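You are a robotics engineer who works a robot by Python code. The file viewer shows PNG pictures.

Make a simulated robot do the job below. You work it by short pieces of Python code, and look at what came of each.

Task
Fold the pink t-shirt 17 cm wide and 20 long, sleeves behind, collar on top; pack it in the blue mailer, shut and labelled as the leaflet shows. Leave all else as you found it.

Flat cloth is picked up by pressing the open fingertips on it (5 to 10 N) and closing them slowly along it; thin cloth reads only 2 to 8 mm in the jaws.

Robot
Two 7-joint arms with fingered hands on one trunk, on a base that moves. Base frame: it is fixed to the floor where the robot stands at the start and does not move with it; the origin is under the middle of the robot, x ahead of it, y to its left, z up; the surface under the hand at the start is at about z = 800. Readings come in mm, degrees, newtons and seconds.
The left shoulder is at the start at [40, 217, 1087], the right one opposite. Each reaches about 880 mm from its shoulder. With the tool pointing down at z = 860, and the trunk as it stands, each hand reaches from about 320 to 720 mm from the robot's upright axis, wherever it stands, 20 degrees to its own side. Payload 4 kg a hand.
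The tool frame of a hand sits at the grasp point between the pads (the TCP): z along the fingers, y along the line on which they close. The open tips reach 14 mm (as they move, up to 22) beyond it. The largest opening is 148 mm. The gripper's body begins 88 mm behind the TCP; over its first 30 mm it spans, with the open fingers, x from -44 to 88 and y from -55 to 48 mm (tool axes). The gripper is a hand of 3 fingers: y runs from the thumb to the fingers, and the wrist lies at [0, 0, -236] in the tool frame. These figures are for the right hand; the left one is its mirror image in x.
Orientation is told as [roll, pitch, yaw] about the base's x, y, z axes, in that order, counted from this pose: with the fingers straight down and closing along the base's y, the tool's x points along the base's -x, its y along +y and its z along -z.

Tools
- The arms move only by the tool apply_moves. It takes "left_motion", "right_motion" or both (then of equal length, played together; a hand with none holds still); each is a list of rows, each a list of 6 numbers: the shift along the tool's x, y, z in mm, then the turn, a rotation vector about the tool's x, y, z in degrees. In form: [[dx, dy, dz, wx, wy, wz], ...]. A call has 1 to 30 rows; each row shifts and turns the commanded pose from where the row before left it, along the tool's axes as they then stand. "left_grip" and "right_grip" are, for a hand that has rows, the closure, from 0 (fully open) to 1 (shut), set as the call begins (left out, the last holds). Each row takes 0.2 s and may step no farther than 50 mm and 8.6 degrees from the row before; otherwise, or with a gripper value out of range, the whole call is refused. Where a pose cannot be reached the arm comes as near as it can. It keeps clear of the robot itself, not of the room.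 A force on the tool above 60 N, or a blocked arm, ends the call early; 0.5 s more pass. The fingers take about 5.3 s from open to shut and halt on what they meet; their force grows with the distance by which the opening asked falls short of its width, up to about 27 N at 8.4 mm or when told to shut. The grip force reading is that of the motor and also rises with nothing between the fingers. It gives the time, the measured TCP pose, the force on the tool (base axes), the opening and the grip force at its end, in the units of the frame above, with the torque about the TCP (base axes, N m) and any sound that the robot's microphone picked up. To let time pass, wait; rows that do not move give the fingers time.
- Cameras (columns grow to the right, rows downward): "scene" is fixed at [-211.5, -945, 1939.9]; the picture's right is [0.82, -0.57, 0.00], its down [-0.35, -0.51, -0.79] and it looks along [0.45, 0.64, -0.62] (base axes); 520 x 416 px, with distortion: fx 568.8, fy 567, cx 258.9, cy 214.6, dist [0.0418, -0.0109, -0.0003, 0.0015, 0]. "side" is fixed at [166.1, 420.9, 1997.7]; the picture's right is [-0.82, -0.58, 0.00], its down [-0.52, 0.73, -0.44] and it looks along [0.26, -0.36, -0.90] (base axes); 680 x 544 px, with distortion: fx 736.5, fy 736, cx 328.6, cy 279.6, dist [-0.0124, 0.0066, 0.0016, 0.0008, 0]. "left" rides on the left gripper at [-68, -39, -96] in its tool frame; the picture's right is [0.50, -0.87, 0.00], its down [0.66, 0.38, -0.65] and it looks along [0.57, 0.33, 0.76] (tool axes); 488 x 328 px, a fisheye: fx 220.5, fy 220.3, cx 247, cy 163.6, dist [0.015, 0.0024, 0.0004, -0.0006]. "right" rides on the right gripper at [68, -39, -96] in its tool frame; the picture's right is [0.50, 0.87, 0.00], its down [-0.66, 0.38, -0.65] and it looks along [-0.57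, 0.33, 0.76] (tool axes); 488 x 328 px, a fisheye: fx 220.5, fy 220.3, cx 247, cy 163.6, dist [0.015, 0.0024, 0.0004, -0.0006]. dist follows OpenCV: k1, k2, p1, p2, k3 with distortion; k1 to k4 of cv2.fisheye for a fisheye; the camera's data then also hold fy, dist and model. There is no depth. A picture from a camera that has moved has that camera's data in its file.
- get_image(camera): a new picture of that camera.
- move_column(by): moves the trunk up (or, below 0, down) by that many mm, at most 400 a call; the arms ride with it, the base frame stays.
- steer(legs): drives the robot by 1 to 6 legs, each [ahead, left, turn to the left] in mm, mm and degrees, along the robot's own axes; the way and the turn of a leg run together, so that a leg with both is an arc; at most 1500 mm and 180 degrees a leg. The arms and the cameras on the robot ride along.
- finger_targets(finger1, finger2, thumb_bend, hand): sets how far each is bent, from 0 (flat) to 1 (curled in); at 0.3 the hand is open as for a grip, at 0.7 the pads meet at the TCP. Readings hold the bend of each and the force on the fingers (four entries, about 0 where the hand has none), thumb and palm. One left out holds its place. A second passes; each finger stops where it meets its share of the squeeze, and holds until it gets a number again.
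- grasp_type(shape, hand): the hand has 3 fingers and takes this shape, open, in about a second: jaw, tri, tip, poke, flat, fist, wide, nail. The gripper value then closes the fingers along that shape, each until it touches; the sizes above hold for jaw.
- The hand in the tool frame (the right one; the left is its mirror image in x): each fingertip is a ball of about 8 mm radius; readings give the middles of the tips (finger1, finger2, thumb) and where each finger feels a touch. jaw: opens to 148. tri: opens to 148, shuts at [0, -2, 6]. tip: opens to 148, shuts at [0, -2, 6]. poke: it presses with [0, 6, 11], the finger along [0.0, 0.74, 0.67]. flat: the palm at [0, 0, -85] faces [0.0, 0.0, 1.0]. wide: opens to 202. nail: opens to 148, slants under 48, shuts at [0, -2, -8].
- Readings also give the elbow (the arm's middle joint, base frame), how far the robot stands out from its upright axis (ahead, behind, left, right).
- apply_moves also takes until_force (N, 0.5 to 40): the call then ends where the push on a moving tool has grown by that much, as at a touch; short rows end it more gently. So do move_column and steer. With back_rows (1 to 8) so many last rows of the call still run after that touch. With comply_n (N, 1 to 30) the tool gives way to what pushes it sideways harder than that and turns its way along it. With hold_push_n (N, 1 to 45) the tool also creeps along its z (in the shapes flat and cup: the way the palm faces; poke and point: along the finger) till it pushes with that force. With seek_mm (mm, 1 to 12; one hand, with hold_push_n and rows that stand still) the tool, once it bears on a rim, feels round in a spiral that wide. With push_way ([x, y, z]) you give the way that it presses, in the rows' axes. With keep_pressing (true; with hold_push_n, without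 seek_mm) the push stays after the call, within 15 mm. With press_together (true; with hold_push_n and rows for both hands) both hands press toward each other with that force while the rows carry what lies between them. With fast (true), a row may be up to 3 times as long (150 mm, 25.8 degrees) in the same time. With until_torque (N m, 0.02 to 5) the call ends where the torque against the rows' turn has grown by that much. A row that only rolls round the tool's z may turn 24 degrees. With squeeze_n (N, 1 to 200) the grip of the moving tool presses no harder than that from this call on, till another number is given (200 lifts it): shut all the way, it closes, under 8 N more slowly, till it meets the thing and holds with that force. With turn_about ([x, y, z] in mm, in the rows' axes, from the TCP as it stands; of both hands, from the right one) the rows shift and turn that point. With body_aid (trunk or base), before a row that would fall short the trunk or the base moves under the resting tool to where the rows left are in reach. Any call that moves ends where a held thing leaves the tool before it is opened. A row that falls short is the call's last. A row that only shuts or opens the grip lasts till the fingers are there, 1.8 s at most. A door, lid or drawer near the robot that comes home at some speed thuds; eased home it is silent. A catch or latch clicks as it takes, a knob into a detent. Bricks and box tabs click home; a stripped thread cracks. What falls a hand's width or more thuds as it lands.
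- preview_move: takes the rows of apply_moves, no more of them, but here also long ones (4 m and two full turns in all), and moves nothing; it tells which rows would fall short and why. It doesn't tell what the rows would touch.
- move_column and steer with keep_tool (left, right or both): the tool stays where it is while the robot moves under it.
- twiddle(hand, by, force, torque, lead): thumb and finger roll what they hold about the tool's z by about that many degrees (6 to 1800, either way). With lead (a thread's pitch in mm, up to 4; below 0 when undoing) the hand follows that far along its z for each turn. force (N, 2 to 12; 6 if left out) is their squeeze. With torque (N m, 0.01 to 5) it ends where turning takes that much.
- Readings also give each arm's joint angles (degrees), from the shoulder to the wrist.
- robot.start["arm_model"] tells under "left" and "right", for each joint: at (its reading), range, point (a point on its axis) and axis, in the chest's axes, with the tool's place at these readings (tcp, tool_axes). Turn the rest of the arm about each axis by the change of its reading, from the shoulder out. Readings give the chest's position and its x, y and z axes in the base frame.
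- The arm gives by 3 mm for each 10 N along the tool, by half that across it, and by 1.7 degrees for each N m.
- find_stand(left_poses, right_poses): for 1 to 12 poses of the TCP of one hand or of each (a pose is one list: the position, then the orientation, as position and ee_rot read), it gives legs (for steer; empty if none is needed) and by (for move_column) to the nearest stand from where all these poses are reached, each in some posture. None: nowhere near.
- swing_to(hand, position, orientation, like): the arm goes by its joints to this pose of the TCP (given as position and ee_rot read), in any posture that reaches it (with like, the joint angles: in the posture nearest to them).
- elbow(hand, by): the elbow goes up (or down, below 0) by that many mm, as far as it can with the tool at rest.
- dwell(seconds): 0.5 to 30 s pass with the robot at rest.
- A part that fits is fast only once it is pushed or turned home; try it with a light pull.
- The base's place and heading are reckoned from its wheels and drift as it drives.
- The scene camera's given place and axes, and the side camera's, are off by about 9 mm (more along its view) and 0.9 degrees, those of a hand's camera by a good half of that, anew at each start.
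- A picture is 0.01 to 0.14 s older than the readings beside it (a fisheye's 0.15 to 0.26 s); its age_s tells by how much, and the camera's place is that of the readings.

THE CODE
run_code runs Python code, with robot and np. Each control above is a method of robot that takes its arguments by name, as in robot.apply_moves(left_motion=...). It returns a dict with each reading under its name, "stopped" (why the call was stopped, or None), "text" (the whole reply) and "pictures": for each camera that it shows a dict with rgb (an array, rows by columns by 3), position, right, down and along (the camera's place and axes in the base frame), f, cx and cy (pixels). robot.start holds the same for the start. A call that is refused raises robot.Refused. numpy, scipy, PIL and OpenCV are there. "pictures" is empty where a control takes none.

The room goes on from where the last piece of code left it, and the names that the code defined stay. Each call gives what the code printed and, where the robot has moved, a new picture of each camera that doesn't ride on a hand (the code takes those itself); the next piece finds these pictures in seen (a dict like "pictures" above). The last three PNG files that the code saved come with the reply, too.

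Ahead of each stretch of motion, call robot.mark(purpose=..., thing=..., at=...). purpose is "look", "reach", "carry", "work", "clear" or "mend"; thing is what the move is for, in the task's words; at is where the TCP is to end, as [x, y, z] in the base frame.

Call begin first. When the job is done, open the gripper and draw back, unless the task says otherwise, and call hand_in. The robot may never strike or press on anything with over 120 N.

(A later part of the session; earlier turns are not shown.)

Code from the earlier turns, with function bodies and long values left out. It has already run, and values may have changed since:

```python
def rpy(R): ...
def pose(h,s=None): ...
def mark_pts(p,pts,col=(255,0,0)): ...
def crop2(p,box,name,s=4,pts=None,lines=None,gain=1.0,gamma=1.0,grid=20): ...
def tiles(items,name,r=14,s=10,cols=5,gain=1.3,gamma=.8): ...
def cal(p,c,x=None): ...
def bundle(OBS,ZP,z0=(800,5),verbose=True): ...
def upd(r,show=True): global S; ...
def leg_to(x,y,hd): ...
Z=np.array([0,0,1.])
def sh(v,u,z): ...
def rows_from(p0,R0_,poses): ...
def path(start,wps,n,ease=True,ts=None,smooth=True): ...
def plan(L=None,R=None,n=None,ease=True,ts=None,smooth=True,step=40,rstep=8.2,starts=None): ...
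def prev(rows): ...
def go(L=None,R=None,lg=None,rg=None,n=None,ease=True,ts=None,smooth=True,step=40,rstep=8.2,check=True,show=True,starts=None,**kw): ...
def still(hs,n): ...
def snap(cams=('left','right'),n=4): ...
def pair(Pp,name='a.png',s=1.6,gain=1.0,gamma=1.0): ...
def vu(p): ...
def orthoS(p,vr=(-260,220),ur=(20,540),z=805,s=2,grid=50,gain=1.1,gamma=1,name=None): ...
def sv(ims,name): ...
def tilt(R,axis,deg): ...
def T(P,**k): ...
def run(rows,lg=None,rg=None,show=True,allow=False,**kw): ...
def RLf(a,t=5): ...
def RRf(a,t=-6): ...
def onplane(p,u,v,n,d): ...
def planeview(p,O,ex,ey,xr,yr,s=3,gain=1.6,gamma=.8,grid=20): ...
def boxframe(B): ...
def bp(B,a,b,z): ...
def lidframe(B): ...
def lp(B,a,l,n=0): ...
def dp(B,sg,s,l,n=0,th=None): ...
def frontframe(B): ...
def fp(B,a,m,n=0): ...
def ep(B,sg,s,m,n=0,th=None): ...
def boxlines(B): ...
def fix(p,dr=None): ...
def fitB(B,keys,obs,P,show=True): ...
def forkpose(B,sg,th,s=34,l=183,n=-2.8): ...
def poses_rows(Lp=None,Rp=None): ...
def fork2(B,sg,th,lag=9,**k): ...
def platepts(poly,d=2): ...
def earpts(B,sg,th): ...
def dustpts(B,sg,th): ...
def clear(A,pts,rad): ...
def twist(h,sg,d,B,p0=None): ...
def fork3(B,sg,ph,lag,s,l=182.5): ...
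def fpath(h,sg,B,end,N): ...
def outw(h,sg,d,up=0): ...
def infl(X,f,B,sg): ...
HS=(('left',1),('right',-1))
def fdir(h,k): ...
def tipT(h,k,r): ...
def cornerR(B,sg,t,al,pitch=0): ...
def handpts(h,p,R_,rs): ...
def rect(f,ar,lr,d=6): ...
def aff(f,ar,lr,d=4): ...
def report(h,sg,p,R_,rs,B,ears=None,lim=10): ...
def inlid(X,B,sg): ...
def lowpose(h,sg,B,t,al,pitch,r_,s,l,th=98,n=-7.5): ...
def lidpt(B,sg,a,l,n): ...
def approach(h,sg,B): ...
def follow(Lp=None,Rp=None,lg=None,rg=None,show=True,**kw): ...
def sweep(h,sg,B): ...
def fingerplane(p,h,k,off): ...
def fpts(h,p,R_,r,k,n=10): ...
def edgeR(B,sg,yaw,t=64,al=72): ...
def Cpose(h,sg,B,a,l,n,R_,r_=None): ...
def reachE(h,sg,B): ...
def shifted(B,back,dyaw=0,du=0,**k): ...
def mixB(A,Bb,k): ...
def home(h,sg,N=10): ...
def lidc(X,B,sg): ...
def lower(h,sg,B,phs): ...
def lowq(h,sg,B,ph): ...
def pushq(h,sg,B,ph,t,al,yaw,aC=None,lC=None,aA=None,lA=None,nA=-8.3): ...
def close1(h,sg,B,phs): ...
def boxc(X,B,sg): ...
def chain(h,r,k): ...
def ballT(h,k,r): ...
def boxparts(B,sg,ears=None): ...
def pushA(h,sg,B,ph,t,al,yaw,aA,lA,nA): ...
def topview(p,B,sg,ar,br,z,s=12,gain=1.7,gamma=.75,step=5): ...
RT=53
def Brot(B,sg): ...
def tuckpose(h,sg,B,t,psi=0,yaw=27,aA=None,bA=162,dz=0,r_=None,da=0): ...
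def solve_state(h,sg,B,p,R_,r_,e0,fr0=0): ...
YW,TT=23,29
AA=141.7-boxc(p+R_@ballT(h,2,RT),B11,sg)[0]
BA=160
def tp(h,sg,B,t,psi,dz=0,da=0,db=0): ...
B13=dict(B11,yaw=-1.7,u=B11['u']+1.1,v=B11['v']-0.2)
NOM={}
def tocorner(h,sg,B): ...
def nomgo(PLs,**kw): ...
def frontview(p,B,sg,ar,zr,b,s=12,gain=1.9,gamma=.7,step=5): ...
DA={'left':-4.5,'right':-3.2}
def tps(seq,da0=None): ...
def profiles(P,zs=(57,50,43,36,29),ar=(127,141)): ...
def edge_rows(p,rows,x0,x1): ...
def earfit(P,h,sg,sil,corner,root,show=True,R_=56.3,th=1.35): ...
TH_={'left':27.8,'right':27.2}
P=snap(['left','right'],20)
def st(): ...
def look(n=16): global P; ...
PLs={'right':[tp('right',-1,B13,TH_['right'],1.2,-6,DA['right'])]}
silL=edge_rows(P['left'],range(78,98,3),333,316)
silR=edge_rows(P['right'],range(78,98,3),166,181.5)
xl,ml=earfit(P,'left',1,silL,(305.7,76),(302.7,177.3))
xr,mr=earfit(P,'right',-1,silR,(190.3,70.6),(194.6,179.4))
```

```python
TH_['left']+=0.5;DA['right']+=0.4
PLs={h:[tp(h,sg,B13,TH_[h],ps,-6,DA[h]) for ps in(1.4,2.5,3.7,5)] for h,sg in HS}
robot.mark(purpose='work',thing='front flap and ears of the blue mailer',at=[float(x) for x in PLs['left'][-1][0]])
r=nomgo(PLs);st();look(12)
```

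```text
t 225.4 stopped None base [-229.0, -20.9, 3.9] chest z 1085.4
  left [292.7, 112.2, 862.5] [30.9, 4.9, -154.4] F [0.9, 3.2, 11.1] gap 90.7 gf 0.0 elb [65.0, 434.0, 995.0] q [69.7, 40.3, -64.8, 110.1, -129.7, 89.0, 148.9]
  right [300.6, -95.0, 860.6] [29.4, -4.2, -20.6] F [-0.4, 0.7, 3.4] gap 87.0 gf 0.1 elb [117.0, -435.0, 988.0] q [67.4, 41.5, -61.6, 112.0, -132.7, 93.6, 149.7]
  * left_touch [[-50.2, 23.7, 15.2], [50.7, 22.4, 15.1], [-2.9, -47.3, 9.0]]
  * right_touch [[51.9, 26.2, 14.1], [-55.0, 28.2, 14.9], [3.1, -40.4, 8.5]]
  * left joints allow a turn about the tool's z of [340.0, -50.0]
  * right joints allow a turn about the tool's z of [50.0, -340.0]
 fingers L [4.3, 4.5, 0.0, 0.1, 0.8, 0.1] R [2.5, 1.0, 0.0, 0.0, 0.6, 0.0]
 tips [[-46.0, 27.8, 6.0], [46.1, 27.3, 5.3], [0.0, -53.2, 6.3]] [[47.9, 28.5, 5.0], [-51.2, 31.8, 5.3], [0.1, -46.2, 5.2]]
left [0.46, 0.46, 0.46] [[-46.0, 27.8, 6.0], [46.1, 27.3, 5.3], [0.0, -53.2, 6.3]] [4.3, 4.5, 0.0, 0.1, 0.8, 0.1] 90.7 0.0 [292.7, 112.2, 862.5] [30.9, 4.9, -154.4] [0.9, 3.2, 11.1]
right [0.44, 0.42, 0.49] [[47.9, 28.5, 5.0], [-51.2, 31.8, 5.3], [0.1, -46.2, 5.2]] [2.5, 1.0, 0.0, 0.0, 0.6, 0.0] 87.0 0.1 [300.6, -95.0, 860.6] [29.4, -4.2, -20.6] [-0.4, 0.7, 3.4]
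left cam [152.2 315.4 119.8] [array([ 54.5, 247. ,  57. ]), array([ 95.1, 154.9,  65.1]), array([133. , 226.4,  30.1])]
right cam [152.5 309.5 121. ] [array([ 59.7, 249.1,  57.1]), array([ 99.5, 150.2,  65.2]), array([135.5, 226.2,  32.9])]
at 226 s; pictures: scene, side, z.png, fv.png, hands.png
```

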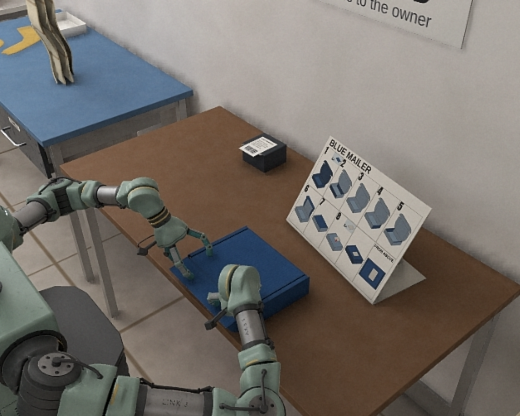

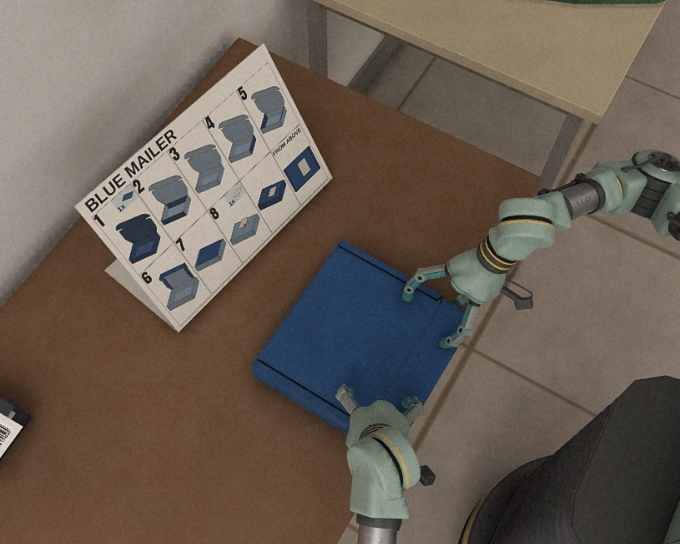

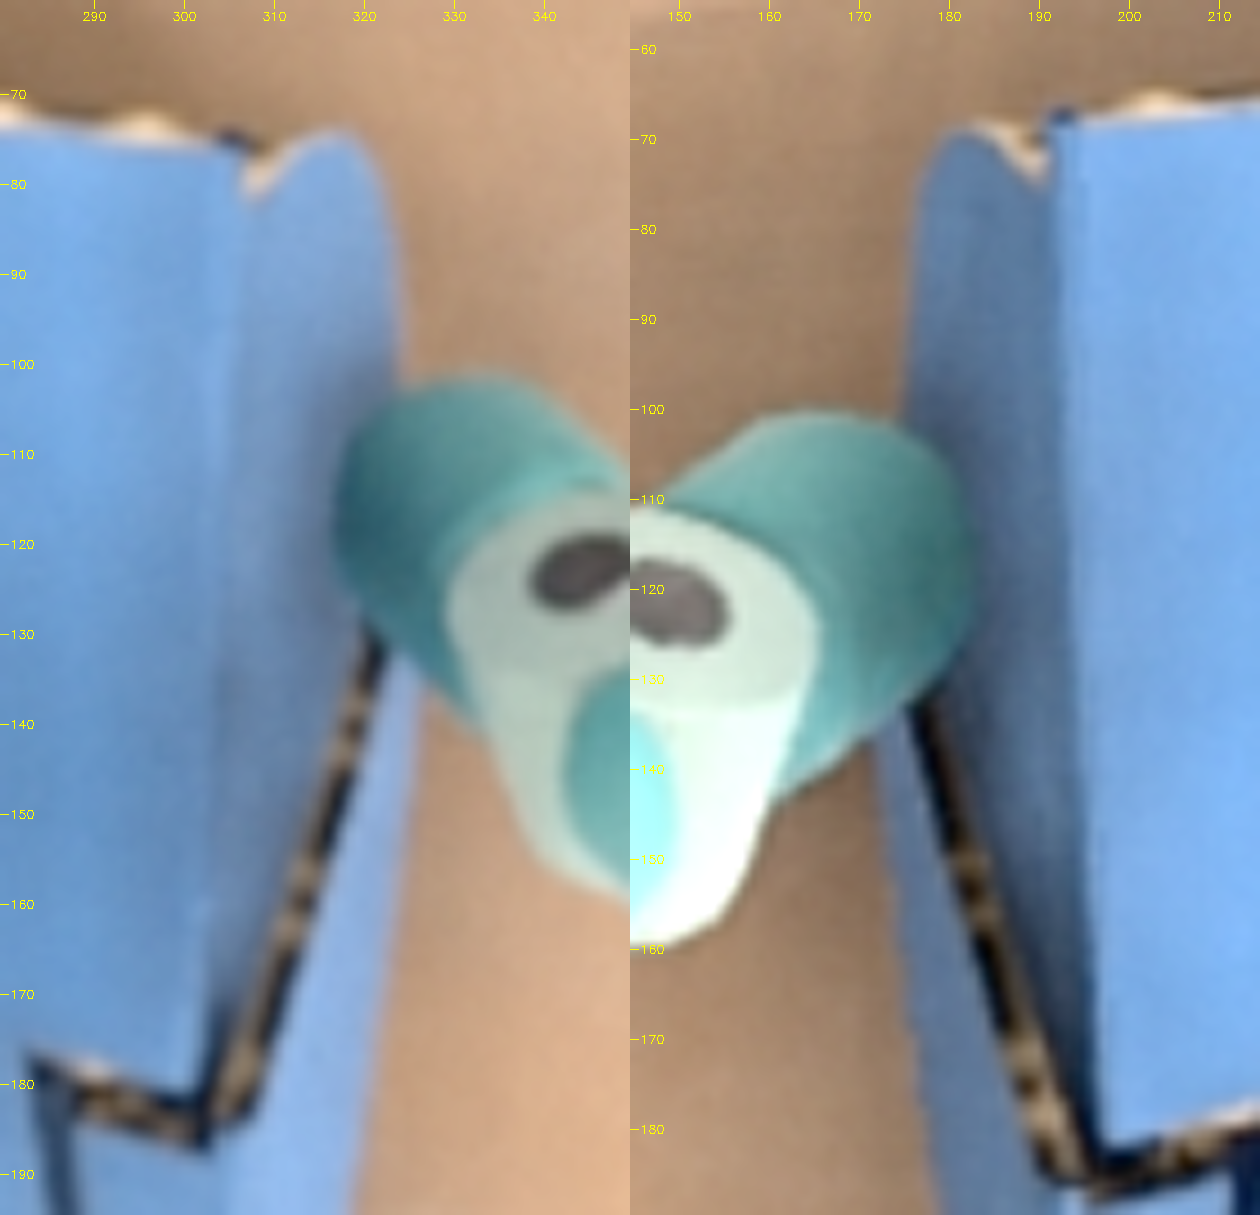

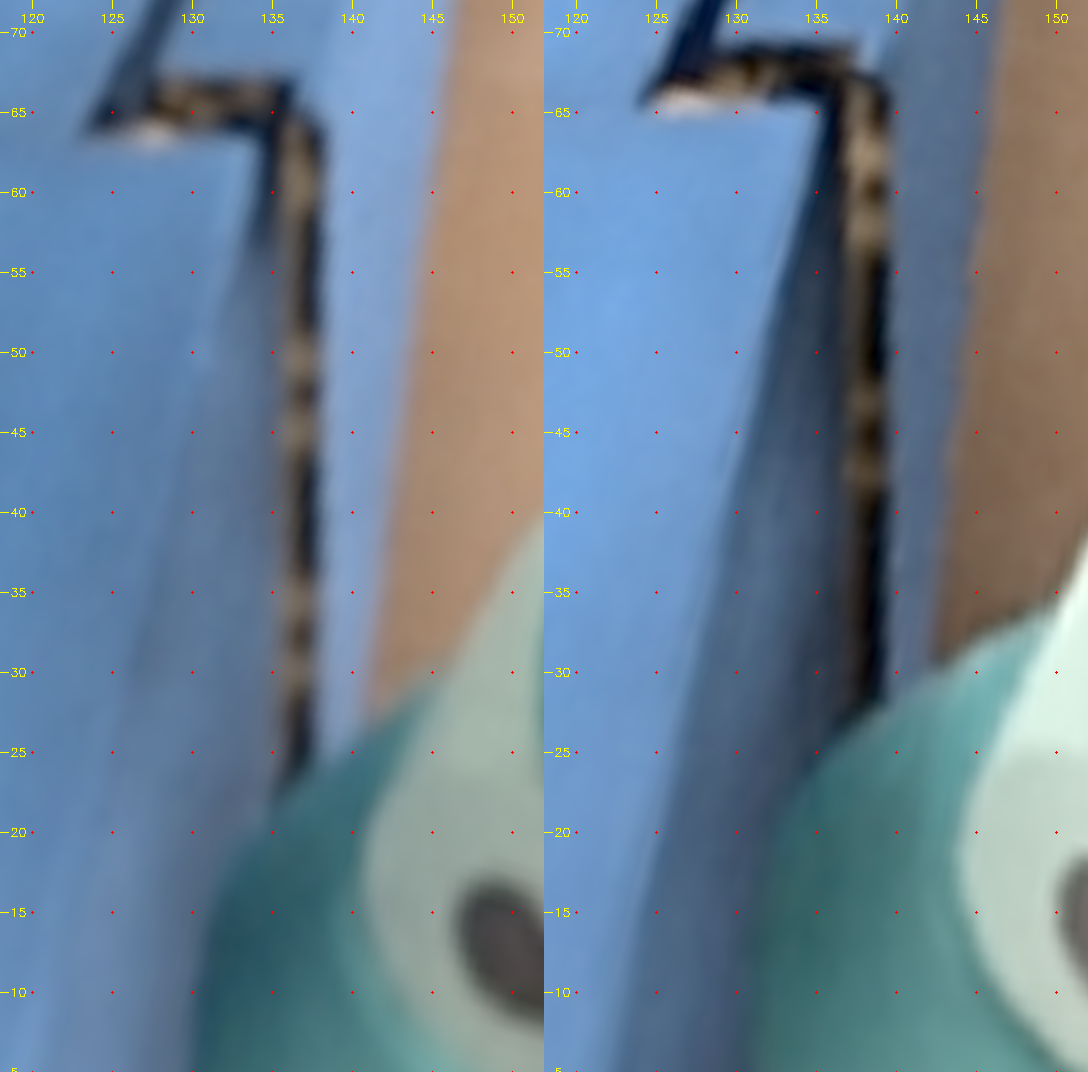

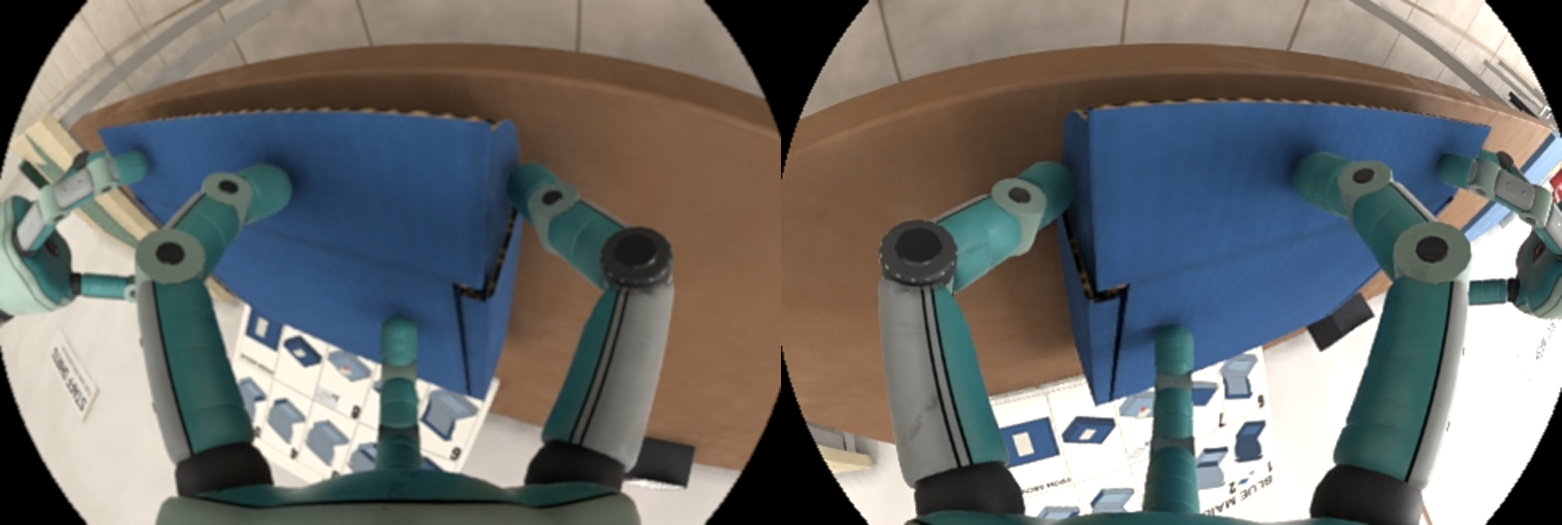

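```python
PLs={h:[tp(h,sg,B13,TH_[h],ps,-6.5,DA[h]) for ps in(6.5,8,9.5)] for h,sg in HS}
r=nomgo(PLs);st();look(8)
```

```text
t 227.0 stopped None base [-229.0, -20.8, 3.9] chest z 1085.4
  left [293.5, 111.8, 858.8] [32.6, 8.7, -154.6] F [1.1, 3.4, 11.7] gap 89.2 gf 0.1 elb [59.0, 438.0, 988.0] q [67.9, 41.2, -64.7, 113.0, -133.3, 86.2, 150.4]
  right [301.9, -95.1, 857.2] [31.3, -8.5, -20.5] F [-0.5, -0.2, 5.7] gap 85.8 gf 0.1 elb [111.0, -441.0, 981.0] q [65.6, 42.5, -61.5, 115.2, -136.7, 90.8, 151.3]
  * left_touch [[-49.0, 24.2, 15.0], [49.1, 22.9, 14.8], [-3.4, -48.2, 9.3]]
  * right_touch [[51.2, 25.7, 13.9], [-52.0, 26.3, 15.2], [3.0, -40.1, 8.3]]
  * left joints allow a turn about the tool's z of [360.0, -50.0]
  * right joints allow a turn about the tool's z of [40.0, -360.0]
 fingers L [4.7, 4.3, 0.0, 0.0, 1.6, 0.0] R [4.8, 1.6, 0.0, 0.1, 0.5, 0.1]
 tips [[-46.0, 27.8, 6.0], [44.3, 25.7, 5.8], [0.0, -53.2, 6.3]] [[47.6, 28.4, 5.5], [-48.6, 29.4, 6.1], [0.1, -46.2, 5.2]]
left [0.46, 0.46, 0.46] [[-46.0, 27.8, 6.0], [44.3, 25.7, 5.8], [0.0, -53.2, 6.3]] [4.7, 4.3, 0.0, 0.0, 1.6, 0.0] 89.2 0.1 [293.5, 111.8, 858.8] [32.6, 8.7, -154.6] [1.1, 3.4, 11.7]
right [0.45, 0.44, 0.49] [[47.6, 28.4, 5.5], [-48.6, 29.4, 6.1], [0.1, -46.2, 5.2]] [4.8, 1.6, 0.0, 0.1, 0.5, 0.1] 85.8 0.1 [301.9, -95.1, 857.2] [31.3, -8.5, -20.5] [-0.5, -0.2, 5.7]
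left cam [152.6 318.3 108.4] [array([ 54.4, 244.9,  51.5]), array([ 93.4, 156. ,  65.8]), array([133. , 223.6,  24.6])]
right cam [153.  312.6 109.6] [array([ 60.8, 247.2,  50.8]), array([ 99.6, 152.7,  65.3]), array([135.6, 222.4,  28.8])]
at 227 s; pictures: scene, side, z.png, fv.png, hands.png
```

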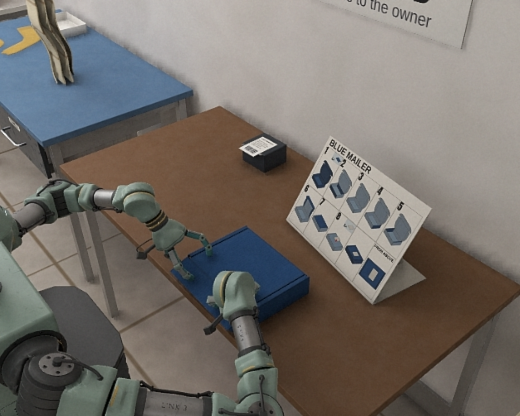

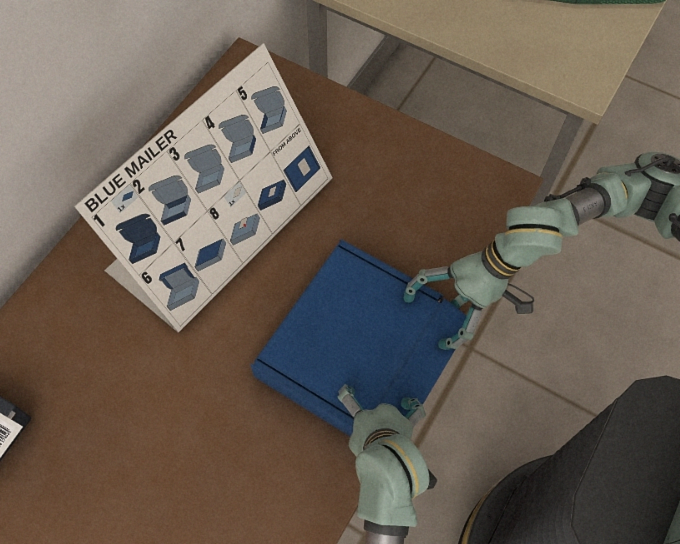

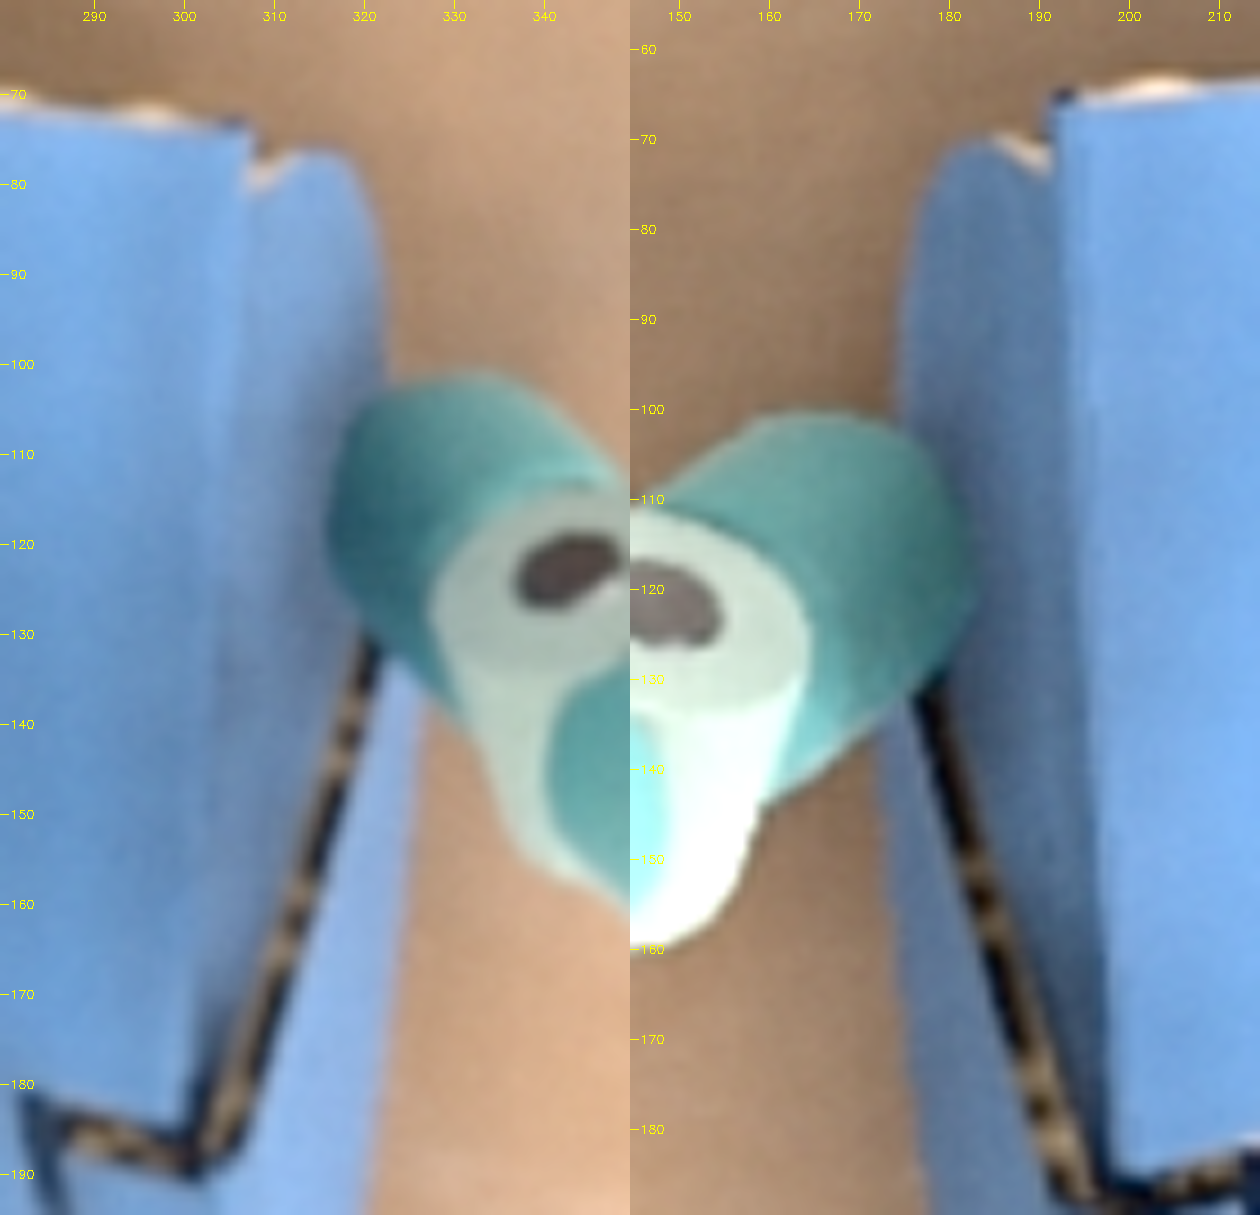

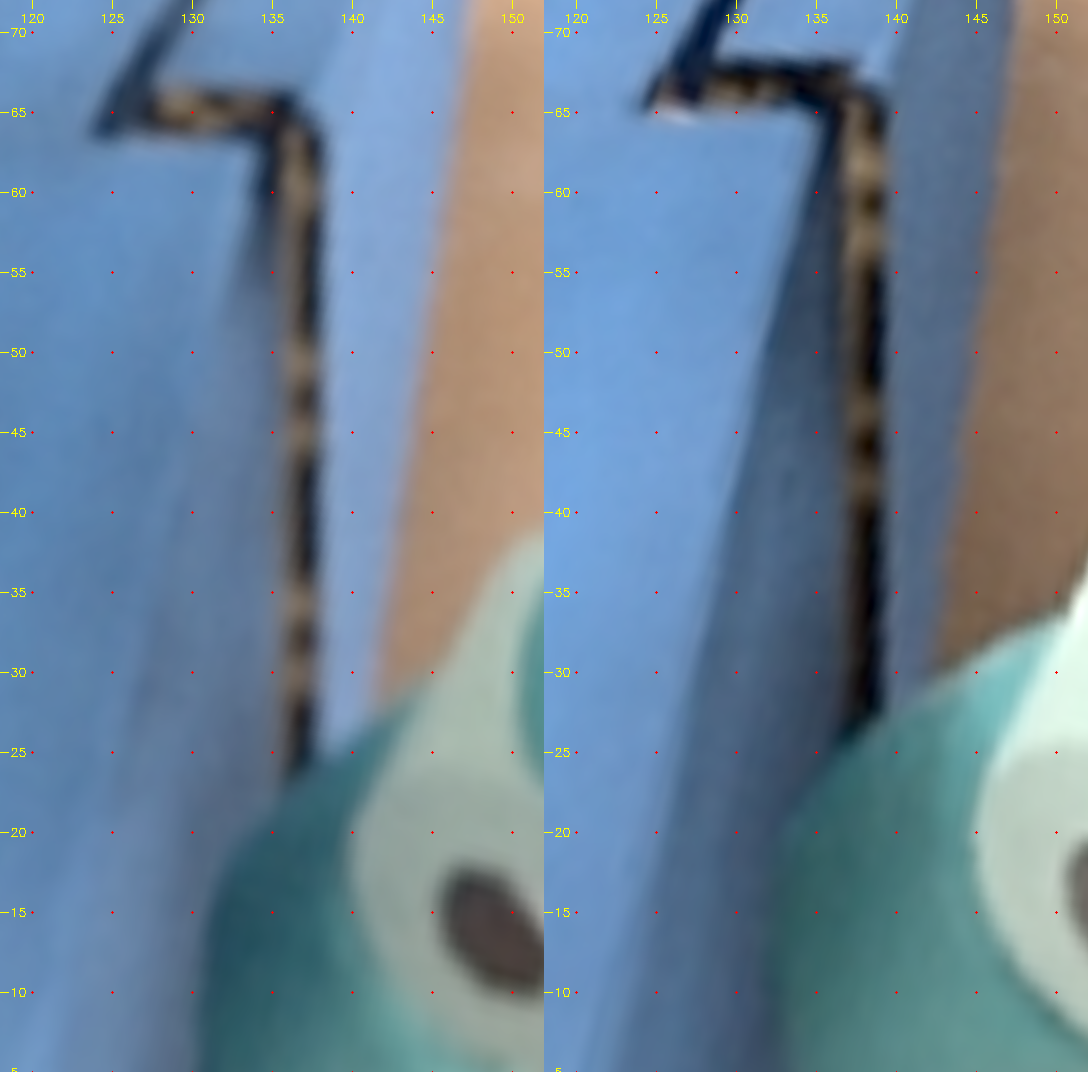

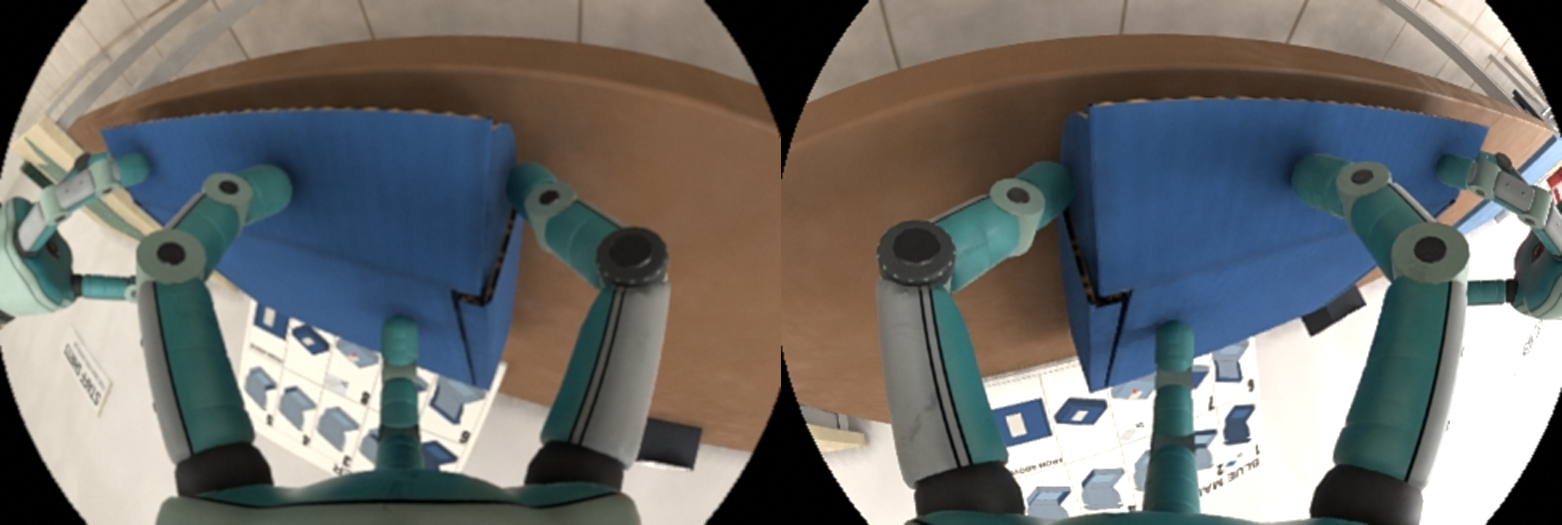

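```python
SEQ=[(25,12.5,-7),(19,16.5,-7),(12,21,-7.5),(5,26,-8),(0,31,-8),(-3,36,-8.5),(-3,40,-8.5)]
PLs={h:[tp(h,sg,B13,t,ps,dz,DA[h]) for t,ps,dz in SEQ] for h,sg in HS}
RS={'left':[53.5,52,53],'right':[55.4,56,46]}
for h,sg in HS:
    for (t,ps,dz),(p,R_) in zip(SEQ,PLs[h]):
        p=p+5*Z;Bk,fr,e,m,sm=solve_state(h,sg,B13,p,R_,RS[h][0],90);Bk['eL']=Bk['eR']=90
        print(h,t,ps,'fr %.0f m %.0f'%(fr,m),report(h,sg,p,R_,RS[h],Bk,None,8))
rows={h:rows_from(*NOM[h],PLs[h]) for h in PLs};print(np.linalg.norm(np.array(list(rows.values()))[...,3:],axis=2).max(),prev(rows))
```

```text
left 25 12.5 fr 33 m 35 f1-lid -2, f0-front 0, f2-ear -2, f2-table 16
left 19 16.5 fr 42 m 36 f1-lid -2, f0-front 0, f2-ear 1, f2-table 19
left 12 21 fr 52 m 38 f1-lid -3, f0-front 0, f2-front 7, f2-ear 3, f2-table 22
left 5 26 fr 61 m 41 f1-lid -3, f0-front 0, f2-front 5, f2-ear 5, f2-table 25
left 0 31 fr 69 m 44 f1-lid -3, f0-front 0, f2-front 5, f2-ear 5, f0-table 19
left -3 36 fr 77 m 48 f1-lid -4, f0-front 0, f2-front 6, f2-ear 6, f0-table 13, f2-table 23
left -3 40 fr 82 m 51 f1-lid -4, f0-front 0, f2-front 6, f2-ear 6, f0-table 8, f2-table 18
right 25 12.5 fr 32 m 36 f1-lid -0, f0-front 0, f2-ear 2, f2-table 19
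right 19 16.5 fr 41 m 37 f1-lid -0, f0-front 0, f2-ear 4, f2-table 22
right 12 21 fr 51 m 39 f1-lid -1, f0-front 0, f2-ear 6, f2-table 24
right 5 26 fr 60 m 42 f1-lid -1, f0-front 0, f2-ear 8
right 0 31 fr 68 m 45 f1-lid -1, f0-front 0, f2-front 8, f2-ear 8, f0-table 19
right -3 36 fr 76 m 49 f1-lid -1, f0-front 0, f2-front 8, f2-ear 8, f0-table 12, f2-table 24
right -3 40 fr 81 m 52 f1-lid -1, f0-front 0, f2-front 8, f2-ear 8, f0-table 7, f2-table 20
6.8280648482868 left hand would fall short: row 7 (row 7: joint 5, 7 at its end (1 is at the shoulder); short by 4.0 mm and 4.0 degrees; another posture of the arm reaches the last pose; with body_aid the robot looks for a place from which the rows are in reach)
right hand would fall short: row 7 (row 7: joint 5, 7 at its end (1 is at the shoulder); short by 4.0 mm and 4.0 degrees; another posture of the arm reaches the last pose; with body_aid the robot looks for a place from which the rows are in reach)
left fingertips at the last pose, as now bent (base frame): [[281.0, 66.0, 813.0], [343.0, 105.0, 866.0], [283.0, 158.0, 823.0]]
right fingertips at the last pose, as now bent (base frame): [[285.0, -51.0, 813.0], [354.0, -84.0, 869.0], [297.0, -137.0, 825.0]]
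at 227 s; pictures: scene, side
```

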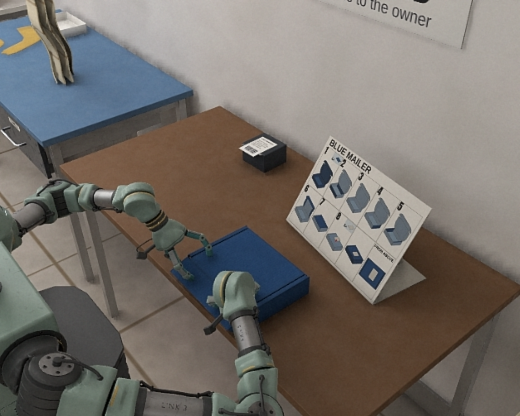

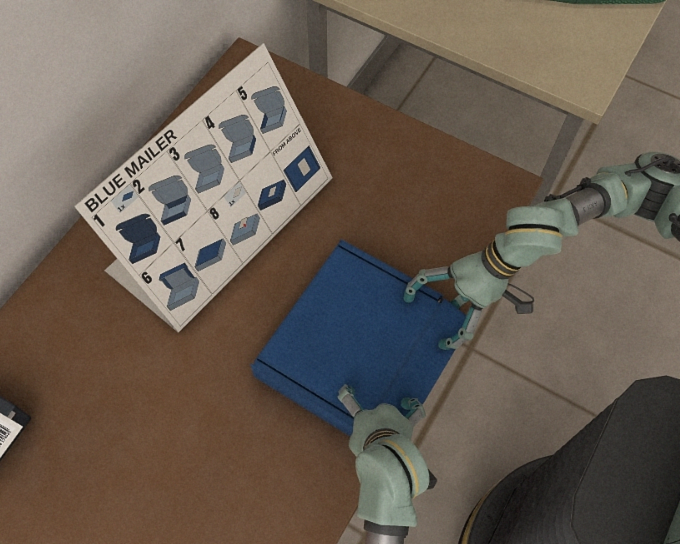

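```python
import inspect
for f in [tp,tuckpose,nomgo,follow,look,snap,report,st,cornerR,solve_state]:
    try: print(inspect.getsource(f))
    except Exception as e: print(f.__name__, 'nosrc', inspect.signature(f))
print(B13, TH_, DA)
print(NOM)
print(type(PLs), {k:len(v) for k,v in PLs.items()} if isinstance(PLs,dict) else len(PLs))
st()
```

```text
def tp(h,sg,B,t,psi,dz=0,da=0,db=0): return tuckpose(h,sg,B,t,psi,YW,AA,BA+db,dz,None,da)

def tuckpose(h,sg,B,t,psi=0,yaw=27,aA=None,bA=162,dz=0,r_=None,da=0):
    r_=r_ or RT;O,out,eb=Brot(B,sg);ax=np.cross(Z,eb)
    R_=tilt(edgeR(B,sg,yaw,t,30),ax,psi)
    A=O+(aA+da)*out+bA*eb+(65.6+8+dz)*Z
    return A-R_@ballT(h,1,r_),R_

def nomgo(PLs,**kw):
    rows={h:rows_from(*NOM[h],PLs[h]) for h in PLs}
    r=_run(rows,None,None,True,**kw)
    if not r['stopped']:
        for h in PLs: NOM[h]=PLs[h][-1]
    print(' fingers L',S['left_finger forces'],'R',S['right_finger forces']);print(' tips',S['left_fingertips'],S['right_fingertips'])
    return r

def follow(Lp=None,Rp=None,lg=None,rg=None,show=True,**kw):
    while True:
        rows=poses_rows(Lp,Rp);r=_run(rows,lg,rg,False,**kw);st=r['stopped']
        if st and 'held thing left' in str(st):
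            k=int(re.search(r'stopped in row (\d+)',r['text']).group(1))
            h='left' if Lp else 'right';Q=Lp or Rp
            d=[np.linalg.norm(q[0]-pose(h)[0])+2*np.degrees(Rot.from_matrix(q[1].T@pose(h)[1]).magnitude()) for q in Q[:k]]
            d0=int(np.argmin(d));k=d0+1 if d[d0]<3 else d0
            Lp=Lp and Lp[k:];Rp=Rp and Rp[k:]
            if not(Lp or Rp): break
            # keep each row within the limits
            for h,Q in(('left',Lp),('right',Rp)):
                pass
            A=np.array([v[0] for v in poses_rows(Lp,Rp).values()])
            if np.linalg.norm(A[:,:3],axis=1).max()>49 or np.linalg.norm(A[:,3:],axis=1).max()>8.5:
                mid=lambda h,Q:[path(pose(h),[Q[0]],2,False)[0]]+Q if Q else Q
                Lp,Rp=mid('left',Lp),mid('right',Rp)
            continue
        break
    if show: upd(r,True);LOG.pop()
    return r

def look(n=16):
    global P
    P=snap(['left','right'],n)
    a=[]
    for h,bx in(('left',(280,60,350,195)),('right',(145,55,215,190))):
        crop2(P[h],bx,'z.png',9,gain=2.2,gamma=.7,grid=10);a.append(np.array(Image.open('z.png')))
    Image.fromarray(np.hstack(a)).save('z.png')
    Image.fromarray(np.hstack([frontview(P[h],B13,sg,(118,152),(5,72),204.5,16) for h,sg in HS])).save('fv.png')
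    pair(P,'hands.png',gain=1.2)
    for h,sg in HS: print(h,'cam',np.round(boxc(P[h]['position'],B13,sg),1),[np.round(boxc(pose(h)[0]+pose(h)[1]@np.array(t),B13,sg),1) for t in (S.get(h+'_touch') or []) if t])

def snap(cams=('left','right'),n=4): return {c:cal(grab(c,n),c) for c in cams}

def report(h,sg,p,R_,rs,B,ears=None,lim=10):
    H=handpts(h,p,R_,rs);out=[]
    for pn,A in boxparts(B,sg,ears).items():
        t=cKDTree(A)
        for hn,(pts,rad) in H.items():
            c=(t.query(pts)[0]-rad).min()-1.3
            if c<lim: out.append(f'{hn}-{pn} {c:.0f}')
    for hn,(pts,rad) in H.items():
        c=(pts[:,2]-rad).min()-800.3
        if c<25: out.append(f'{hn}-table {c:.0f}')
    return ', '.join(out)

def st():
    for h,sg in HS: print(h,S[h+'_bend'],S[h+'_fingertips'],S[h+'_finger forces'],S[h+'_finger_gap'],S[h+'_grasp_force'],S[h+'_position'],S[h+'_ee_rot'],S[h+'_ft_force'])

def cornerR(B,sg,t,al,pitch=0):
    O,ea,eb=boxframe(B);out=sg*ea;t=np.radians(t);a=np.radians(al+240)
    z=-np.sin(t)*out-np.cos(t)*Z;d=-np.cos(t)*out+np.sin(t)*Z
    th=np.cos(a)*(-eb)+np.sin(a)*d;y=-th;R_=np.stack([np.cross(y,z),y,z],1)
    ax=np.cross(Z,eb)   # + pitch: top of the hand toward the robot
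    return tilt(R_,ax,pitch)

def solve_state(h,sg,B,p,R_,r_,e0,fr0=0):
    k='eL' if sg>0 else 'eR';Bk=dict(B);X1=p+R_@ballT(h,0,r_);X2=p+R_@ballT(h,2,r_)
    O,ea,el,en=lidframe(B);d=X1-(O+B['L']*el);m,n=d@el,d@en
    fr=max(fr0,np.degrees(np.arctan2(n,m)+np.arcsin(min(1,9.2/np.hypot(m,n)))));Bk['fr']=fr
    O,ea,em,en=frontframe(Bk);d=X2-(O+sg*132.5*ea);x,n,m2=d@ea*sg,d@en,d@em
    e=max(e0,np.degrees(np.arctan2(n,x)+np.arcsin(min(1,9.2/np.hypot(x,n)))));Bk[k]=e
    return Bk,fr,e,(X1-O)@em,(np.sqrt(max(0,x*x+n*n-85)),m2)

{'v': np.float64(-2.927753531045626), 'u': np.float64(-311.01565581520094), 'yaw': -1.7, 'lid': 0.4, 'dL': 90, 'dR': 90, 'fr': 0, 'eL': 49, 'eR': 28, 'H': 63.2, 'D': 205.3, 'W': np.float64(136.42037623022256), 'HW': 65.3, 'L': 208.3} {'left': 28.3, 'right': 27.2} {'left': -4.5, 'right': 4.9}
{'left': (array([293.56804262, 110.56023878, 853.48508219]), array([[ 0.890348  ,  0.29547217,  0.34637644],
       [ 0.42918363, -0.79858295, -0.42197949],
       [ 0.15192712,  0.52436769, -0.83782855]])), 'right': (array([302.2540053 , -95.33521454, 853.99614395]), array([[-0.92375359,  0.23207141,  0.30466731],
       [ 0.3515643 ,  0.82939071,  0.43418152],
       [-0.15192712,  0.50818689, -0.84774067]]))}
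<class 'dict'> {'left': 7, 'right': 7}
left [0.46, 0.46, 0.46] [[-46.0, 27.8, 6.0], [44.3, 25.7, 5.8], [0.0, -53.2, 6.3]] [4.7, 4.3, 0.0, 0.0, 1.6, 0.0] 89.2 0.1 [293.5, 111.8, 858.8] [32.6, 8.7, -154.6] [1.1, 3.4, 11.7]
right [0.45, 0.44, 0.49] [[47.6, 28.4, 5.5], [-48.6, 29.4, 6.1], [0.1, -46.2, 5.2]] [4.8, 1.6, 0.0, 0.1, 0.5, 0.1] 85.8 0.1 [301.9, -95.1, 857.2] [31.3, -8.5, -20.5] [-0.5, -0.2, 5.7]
at 227 s; pictures: none, as the robot has not moved
```

```python
print(YW,AA,BA,RT)
look()
```

```text
23 95.62898835031692 160 53
left cam [152.6 318.3 108.4] [array([ 54.4, 244.9,  51.5]), array([ 93.4, 156. ,  65.8]), array([133. , 223.6,  24.6])]
right cam [153.  312.6 109.6] [array([ 60.8, 247.2,  50.8]), array([ 99.6, 152.7,  65.3]), array([135.6, 222.4,  28.8])]
at 227 s; pictures: z.png, fv.png, hands.png
```

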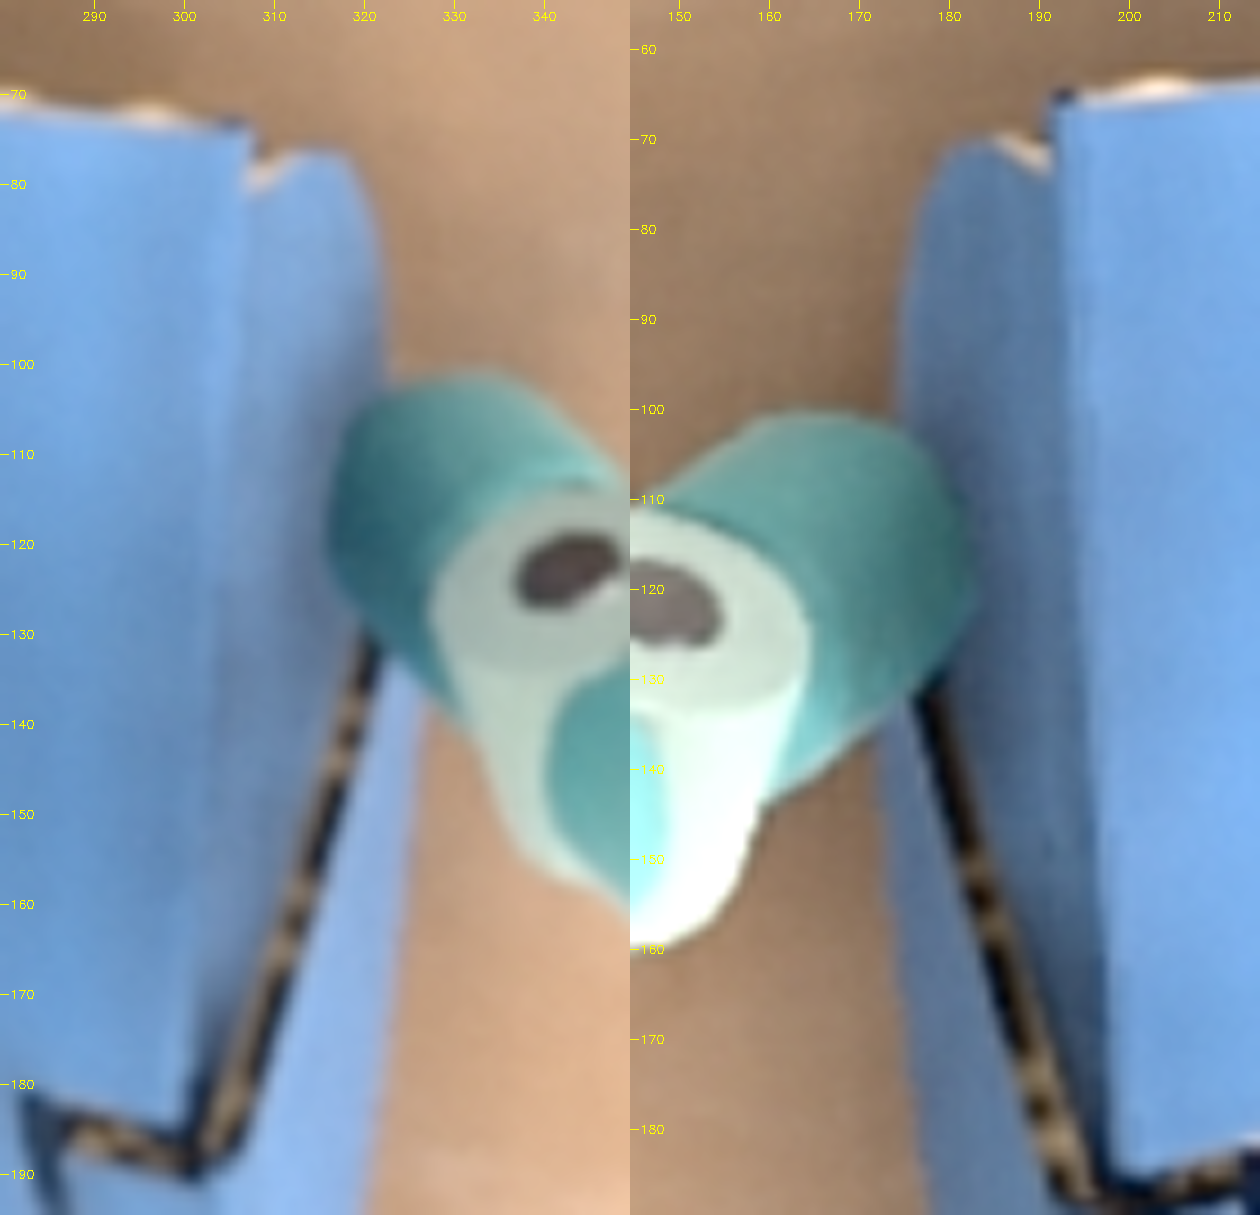

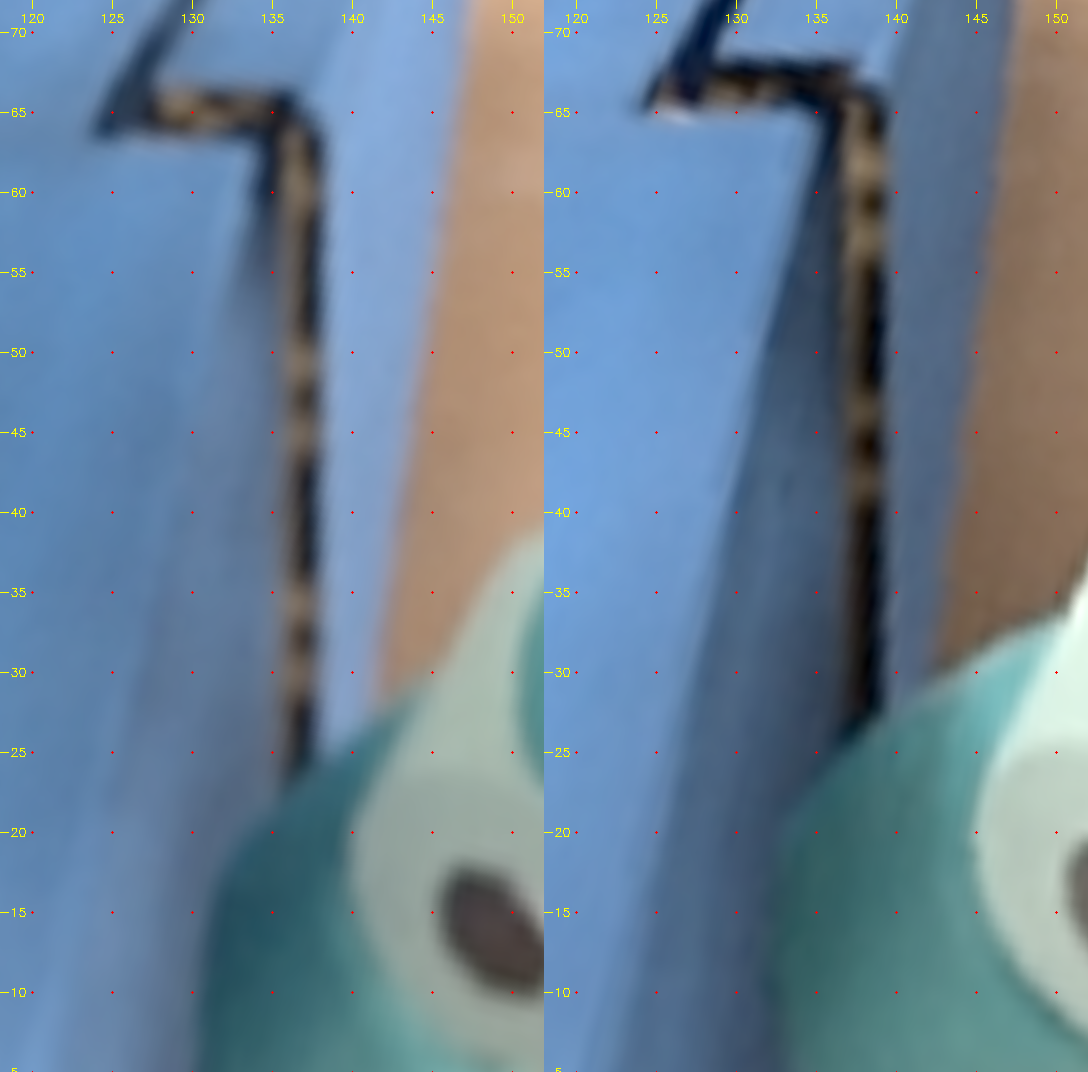

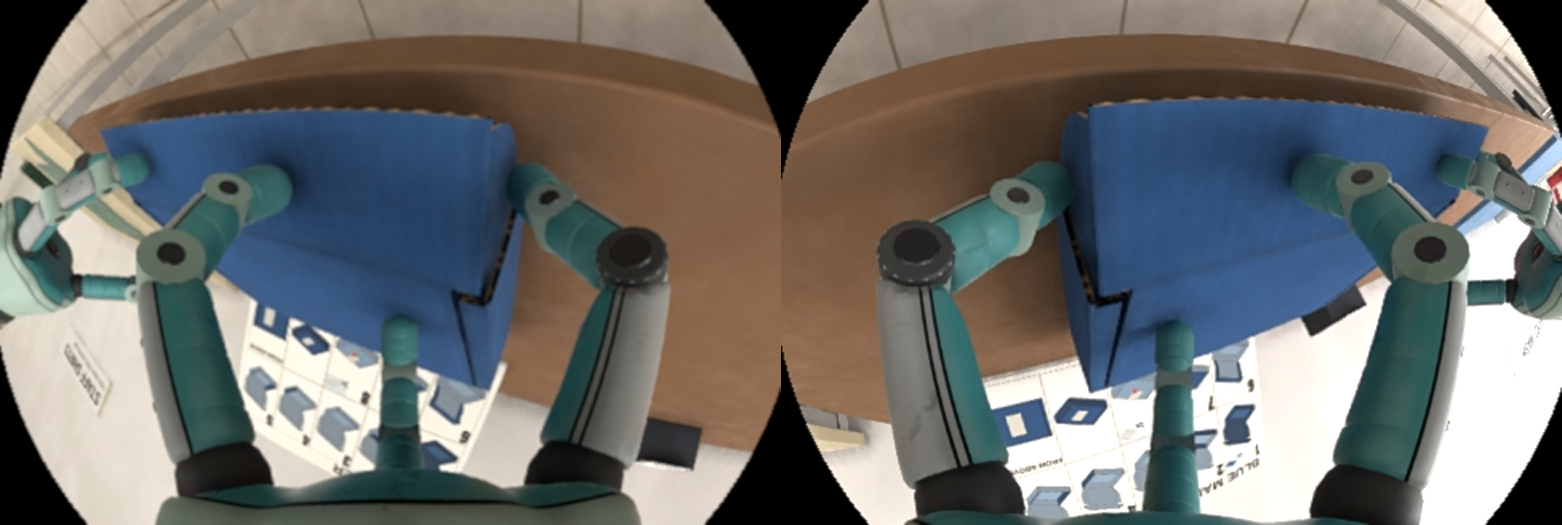

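```python
SEQ=[(25,12.5,-7),(19,16.5,-7.3),(12,21,-8),(5,26,-8.5),(0,31,-9),(-3,36,-9.5)]
DZ={'left':0,'right':-1.3}
def seqp(SEQ,db=0): return {h:[tp(h,sg,B13,t=t,psi=ps,dz=dz+DZ[h],da=DA[h],db=db) for t,ps,dz in SEQ] for h,sg in HS}
PLs=seqp(SEQ)
print(prev({h:rows_from(*NOM[h],PLs[h]) for h in PLs}))
robot.mark(purpose='work',thing='front flap of the blue mailer',at=[float(x) for x in PLs['left'][-1][0]])
r=nomgo({h:PLs[h][:3] for h in PLs})
look(8)
```

```text
every row is in reach
left fingertips at the last pose, as now bent (base frame): [[277.0, 66.0, 816.0], [343.0, 105.0, 866.0], [280.0, 158.0, 826.0]]
right fingertips at the last pose, as now bent (base frame): [[281.0, -51.0, 815.0], [354.0, -84.0, 866.0], [294.0, -137.0, 827.0]]
t 228.2 stopped None base [-229.1, -20.9, 3.9] chest z 1085.4
  left [292.9, 110.5, 854.0] [21.4, 19.1, -153.3] F [-1.1, -1.7, 10.4] gap 91.8 gf 0.0 elb [89.0, 412.0, 1017.0] q [75.8, 36.2, -75.7, 117.3, -150.1, 99.0, 157.2]
  right [302.1, -94.8, 852.5] [21.2, -19.1, -21.8] F [-3.4, 1.1, 9.3] gap 86.2 gf 0.1 elb [137.0, -414.0, 1007.0] q [73.3, 37.9, -72.7, 119.4, -153.2, 102.9, 157.0]
  * left_touch [[-47.8, 31.8, 15.3], [50.2, 24.1, 15.0], None]
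  * right_touch [[46.3, 34.3, 14.6], [-51.8, 27.2, 15.4], None]
  * left joints allow a turn about the tool's z of [360.0, -30.0]
  * right joints allow a turn about the tool's z of [20.0, -360.0]
 fingers L [6.0, 2.6, 0.0, 0.0, 0.1, 0.0] R [6.6, 3.1, 0.0, 0.1, 0.1, 0.0]
 tips [[-47.5, 26.5, 6.0], [47.7, 27.1, 5.1], [0.0, -53.2, 6.3]] [[47.4, 29.4, 4.9], [-47.6, 29.9, 5.8], [0.0, -46.0, 6.0]]
left cam [131.  326.5 104.1] [array([ 48. , 237.9,  35.6]), array([ 93. , 155.7,  65.2])]
right cam [134.1 319.8 102.4] [array([ 55.5, 235.8,  35.9]), array([ 99.8, 152.9,  64.9])]
at 228 s; pictures: scene, side, z.png, fv.png, hands.png
```

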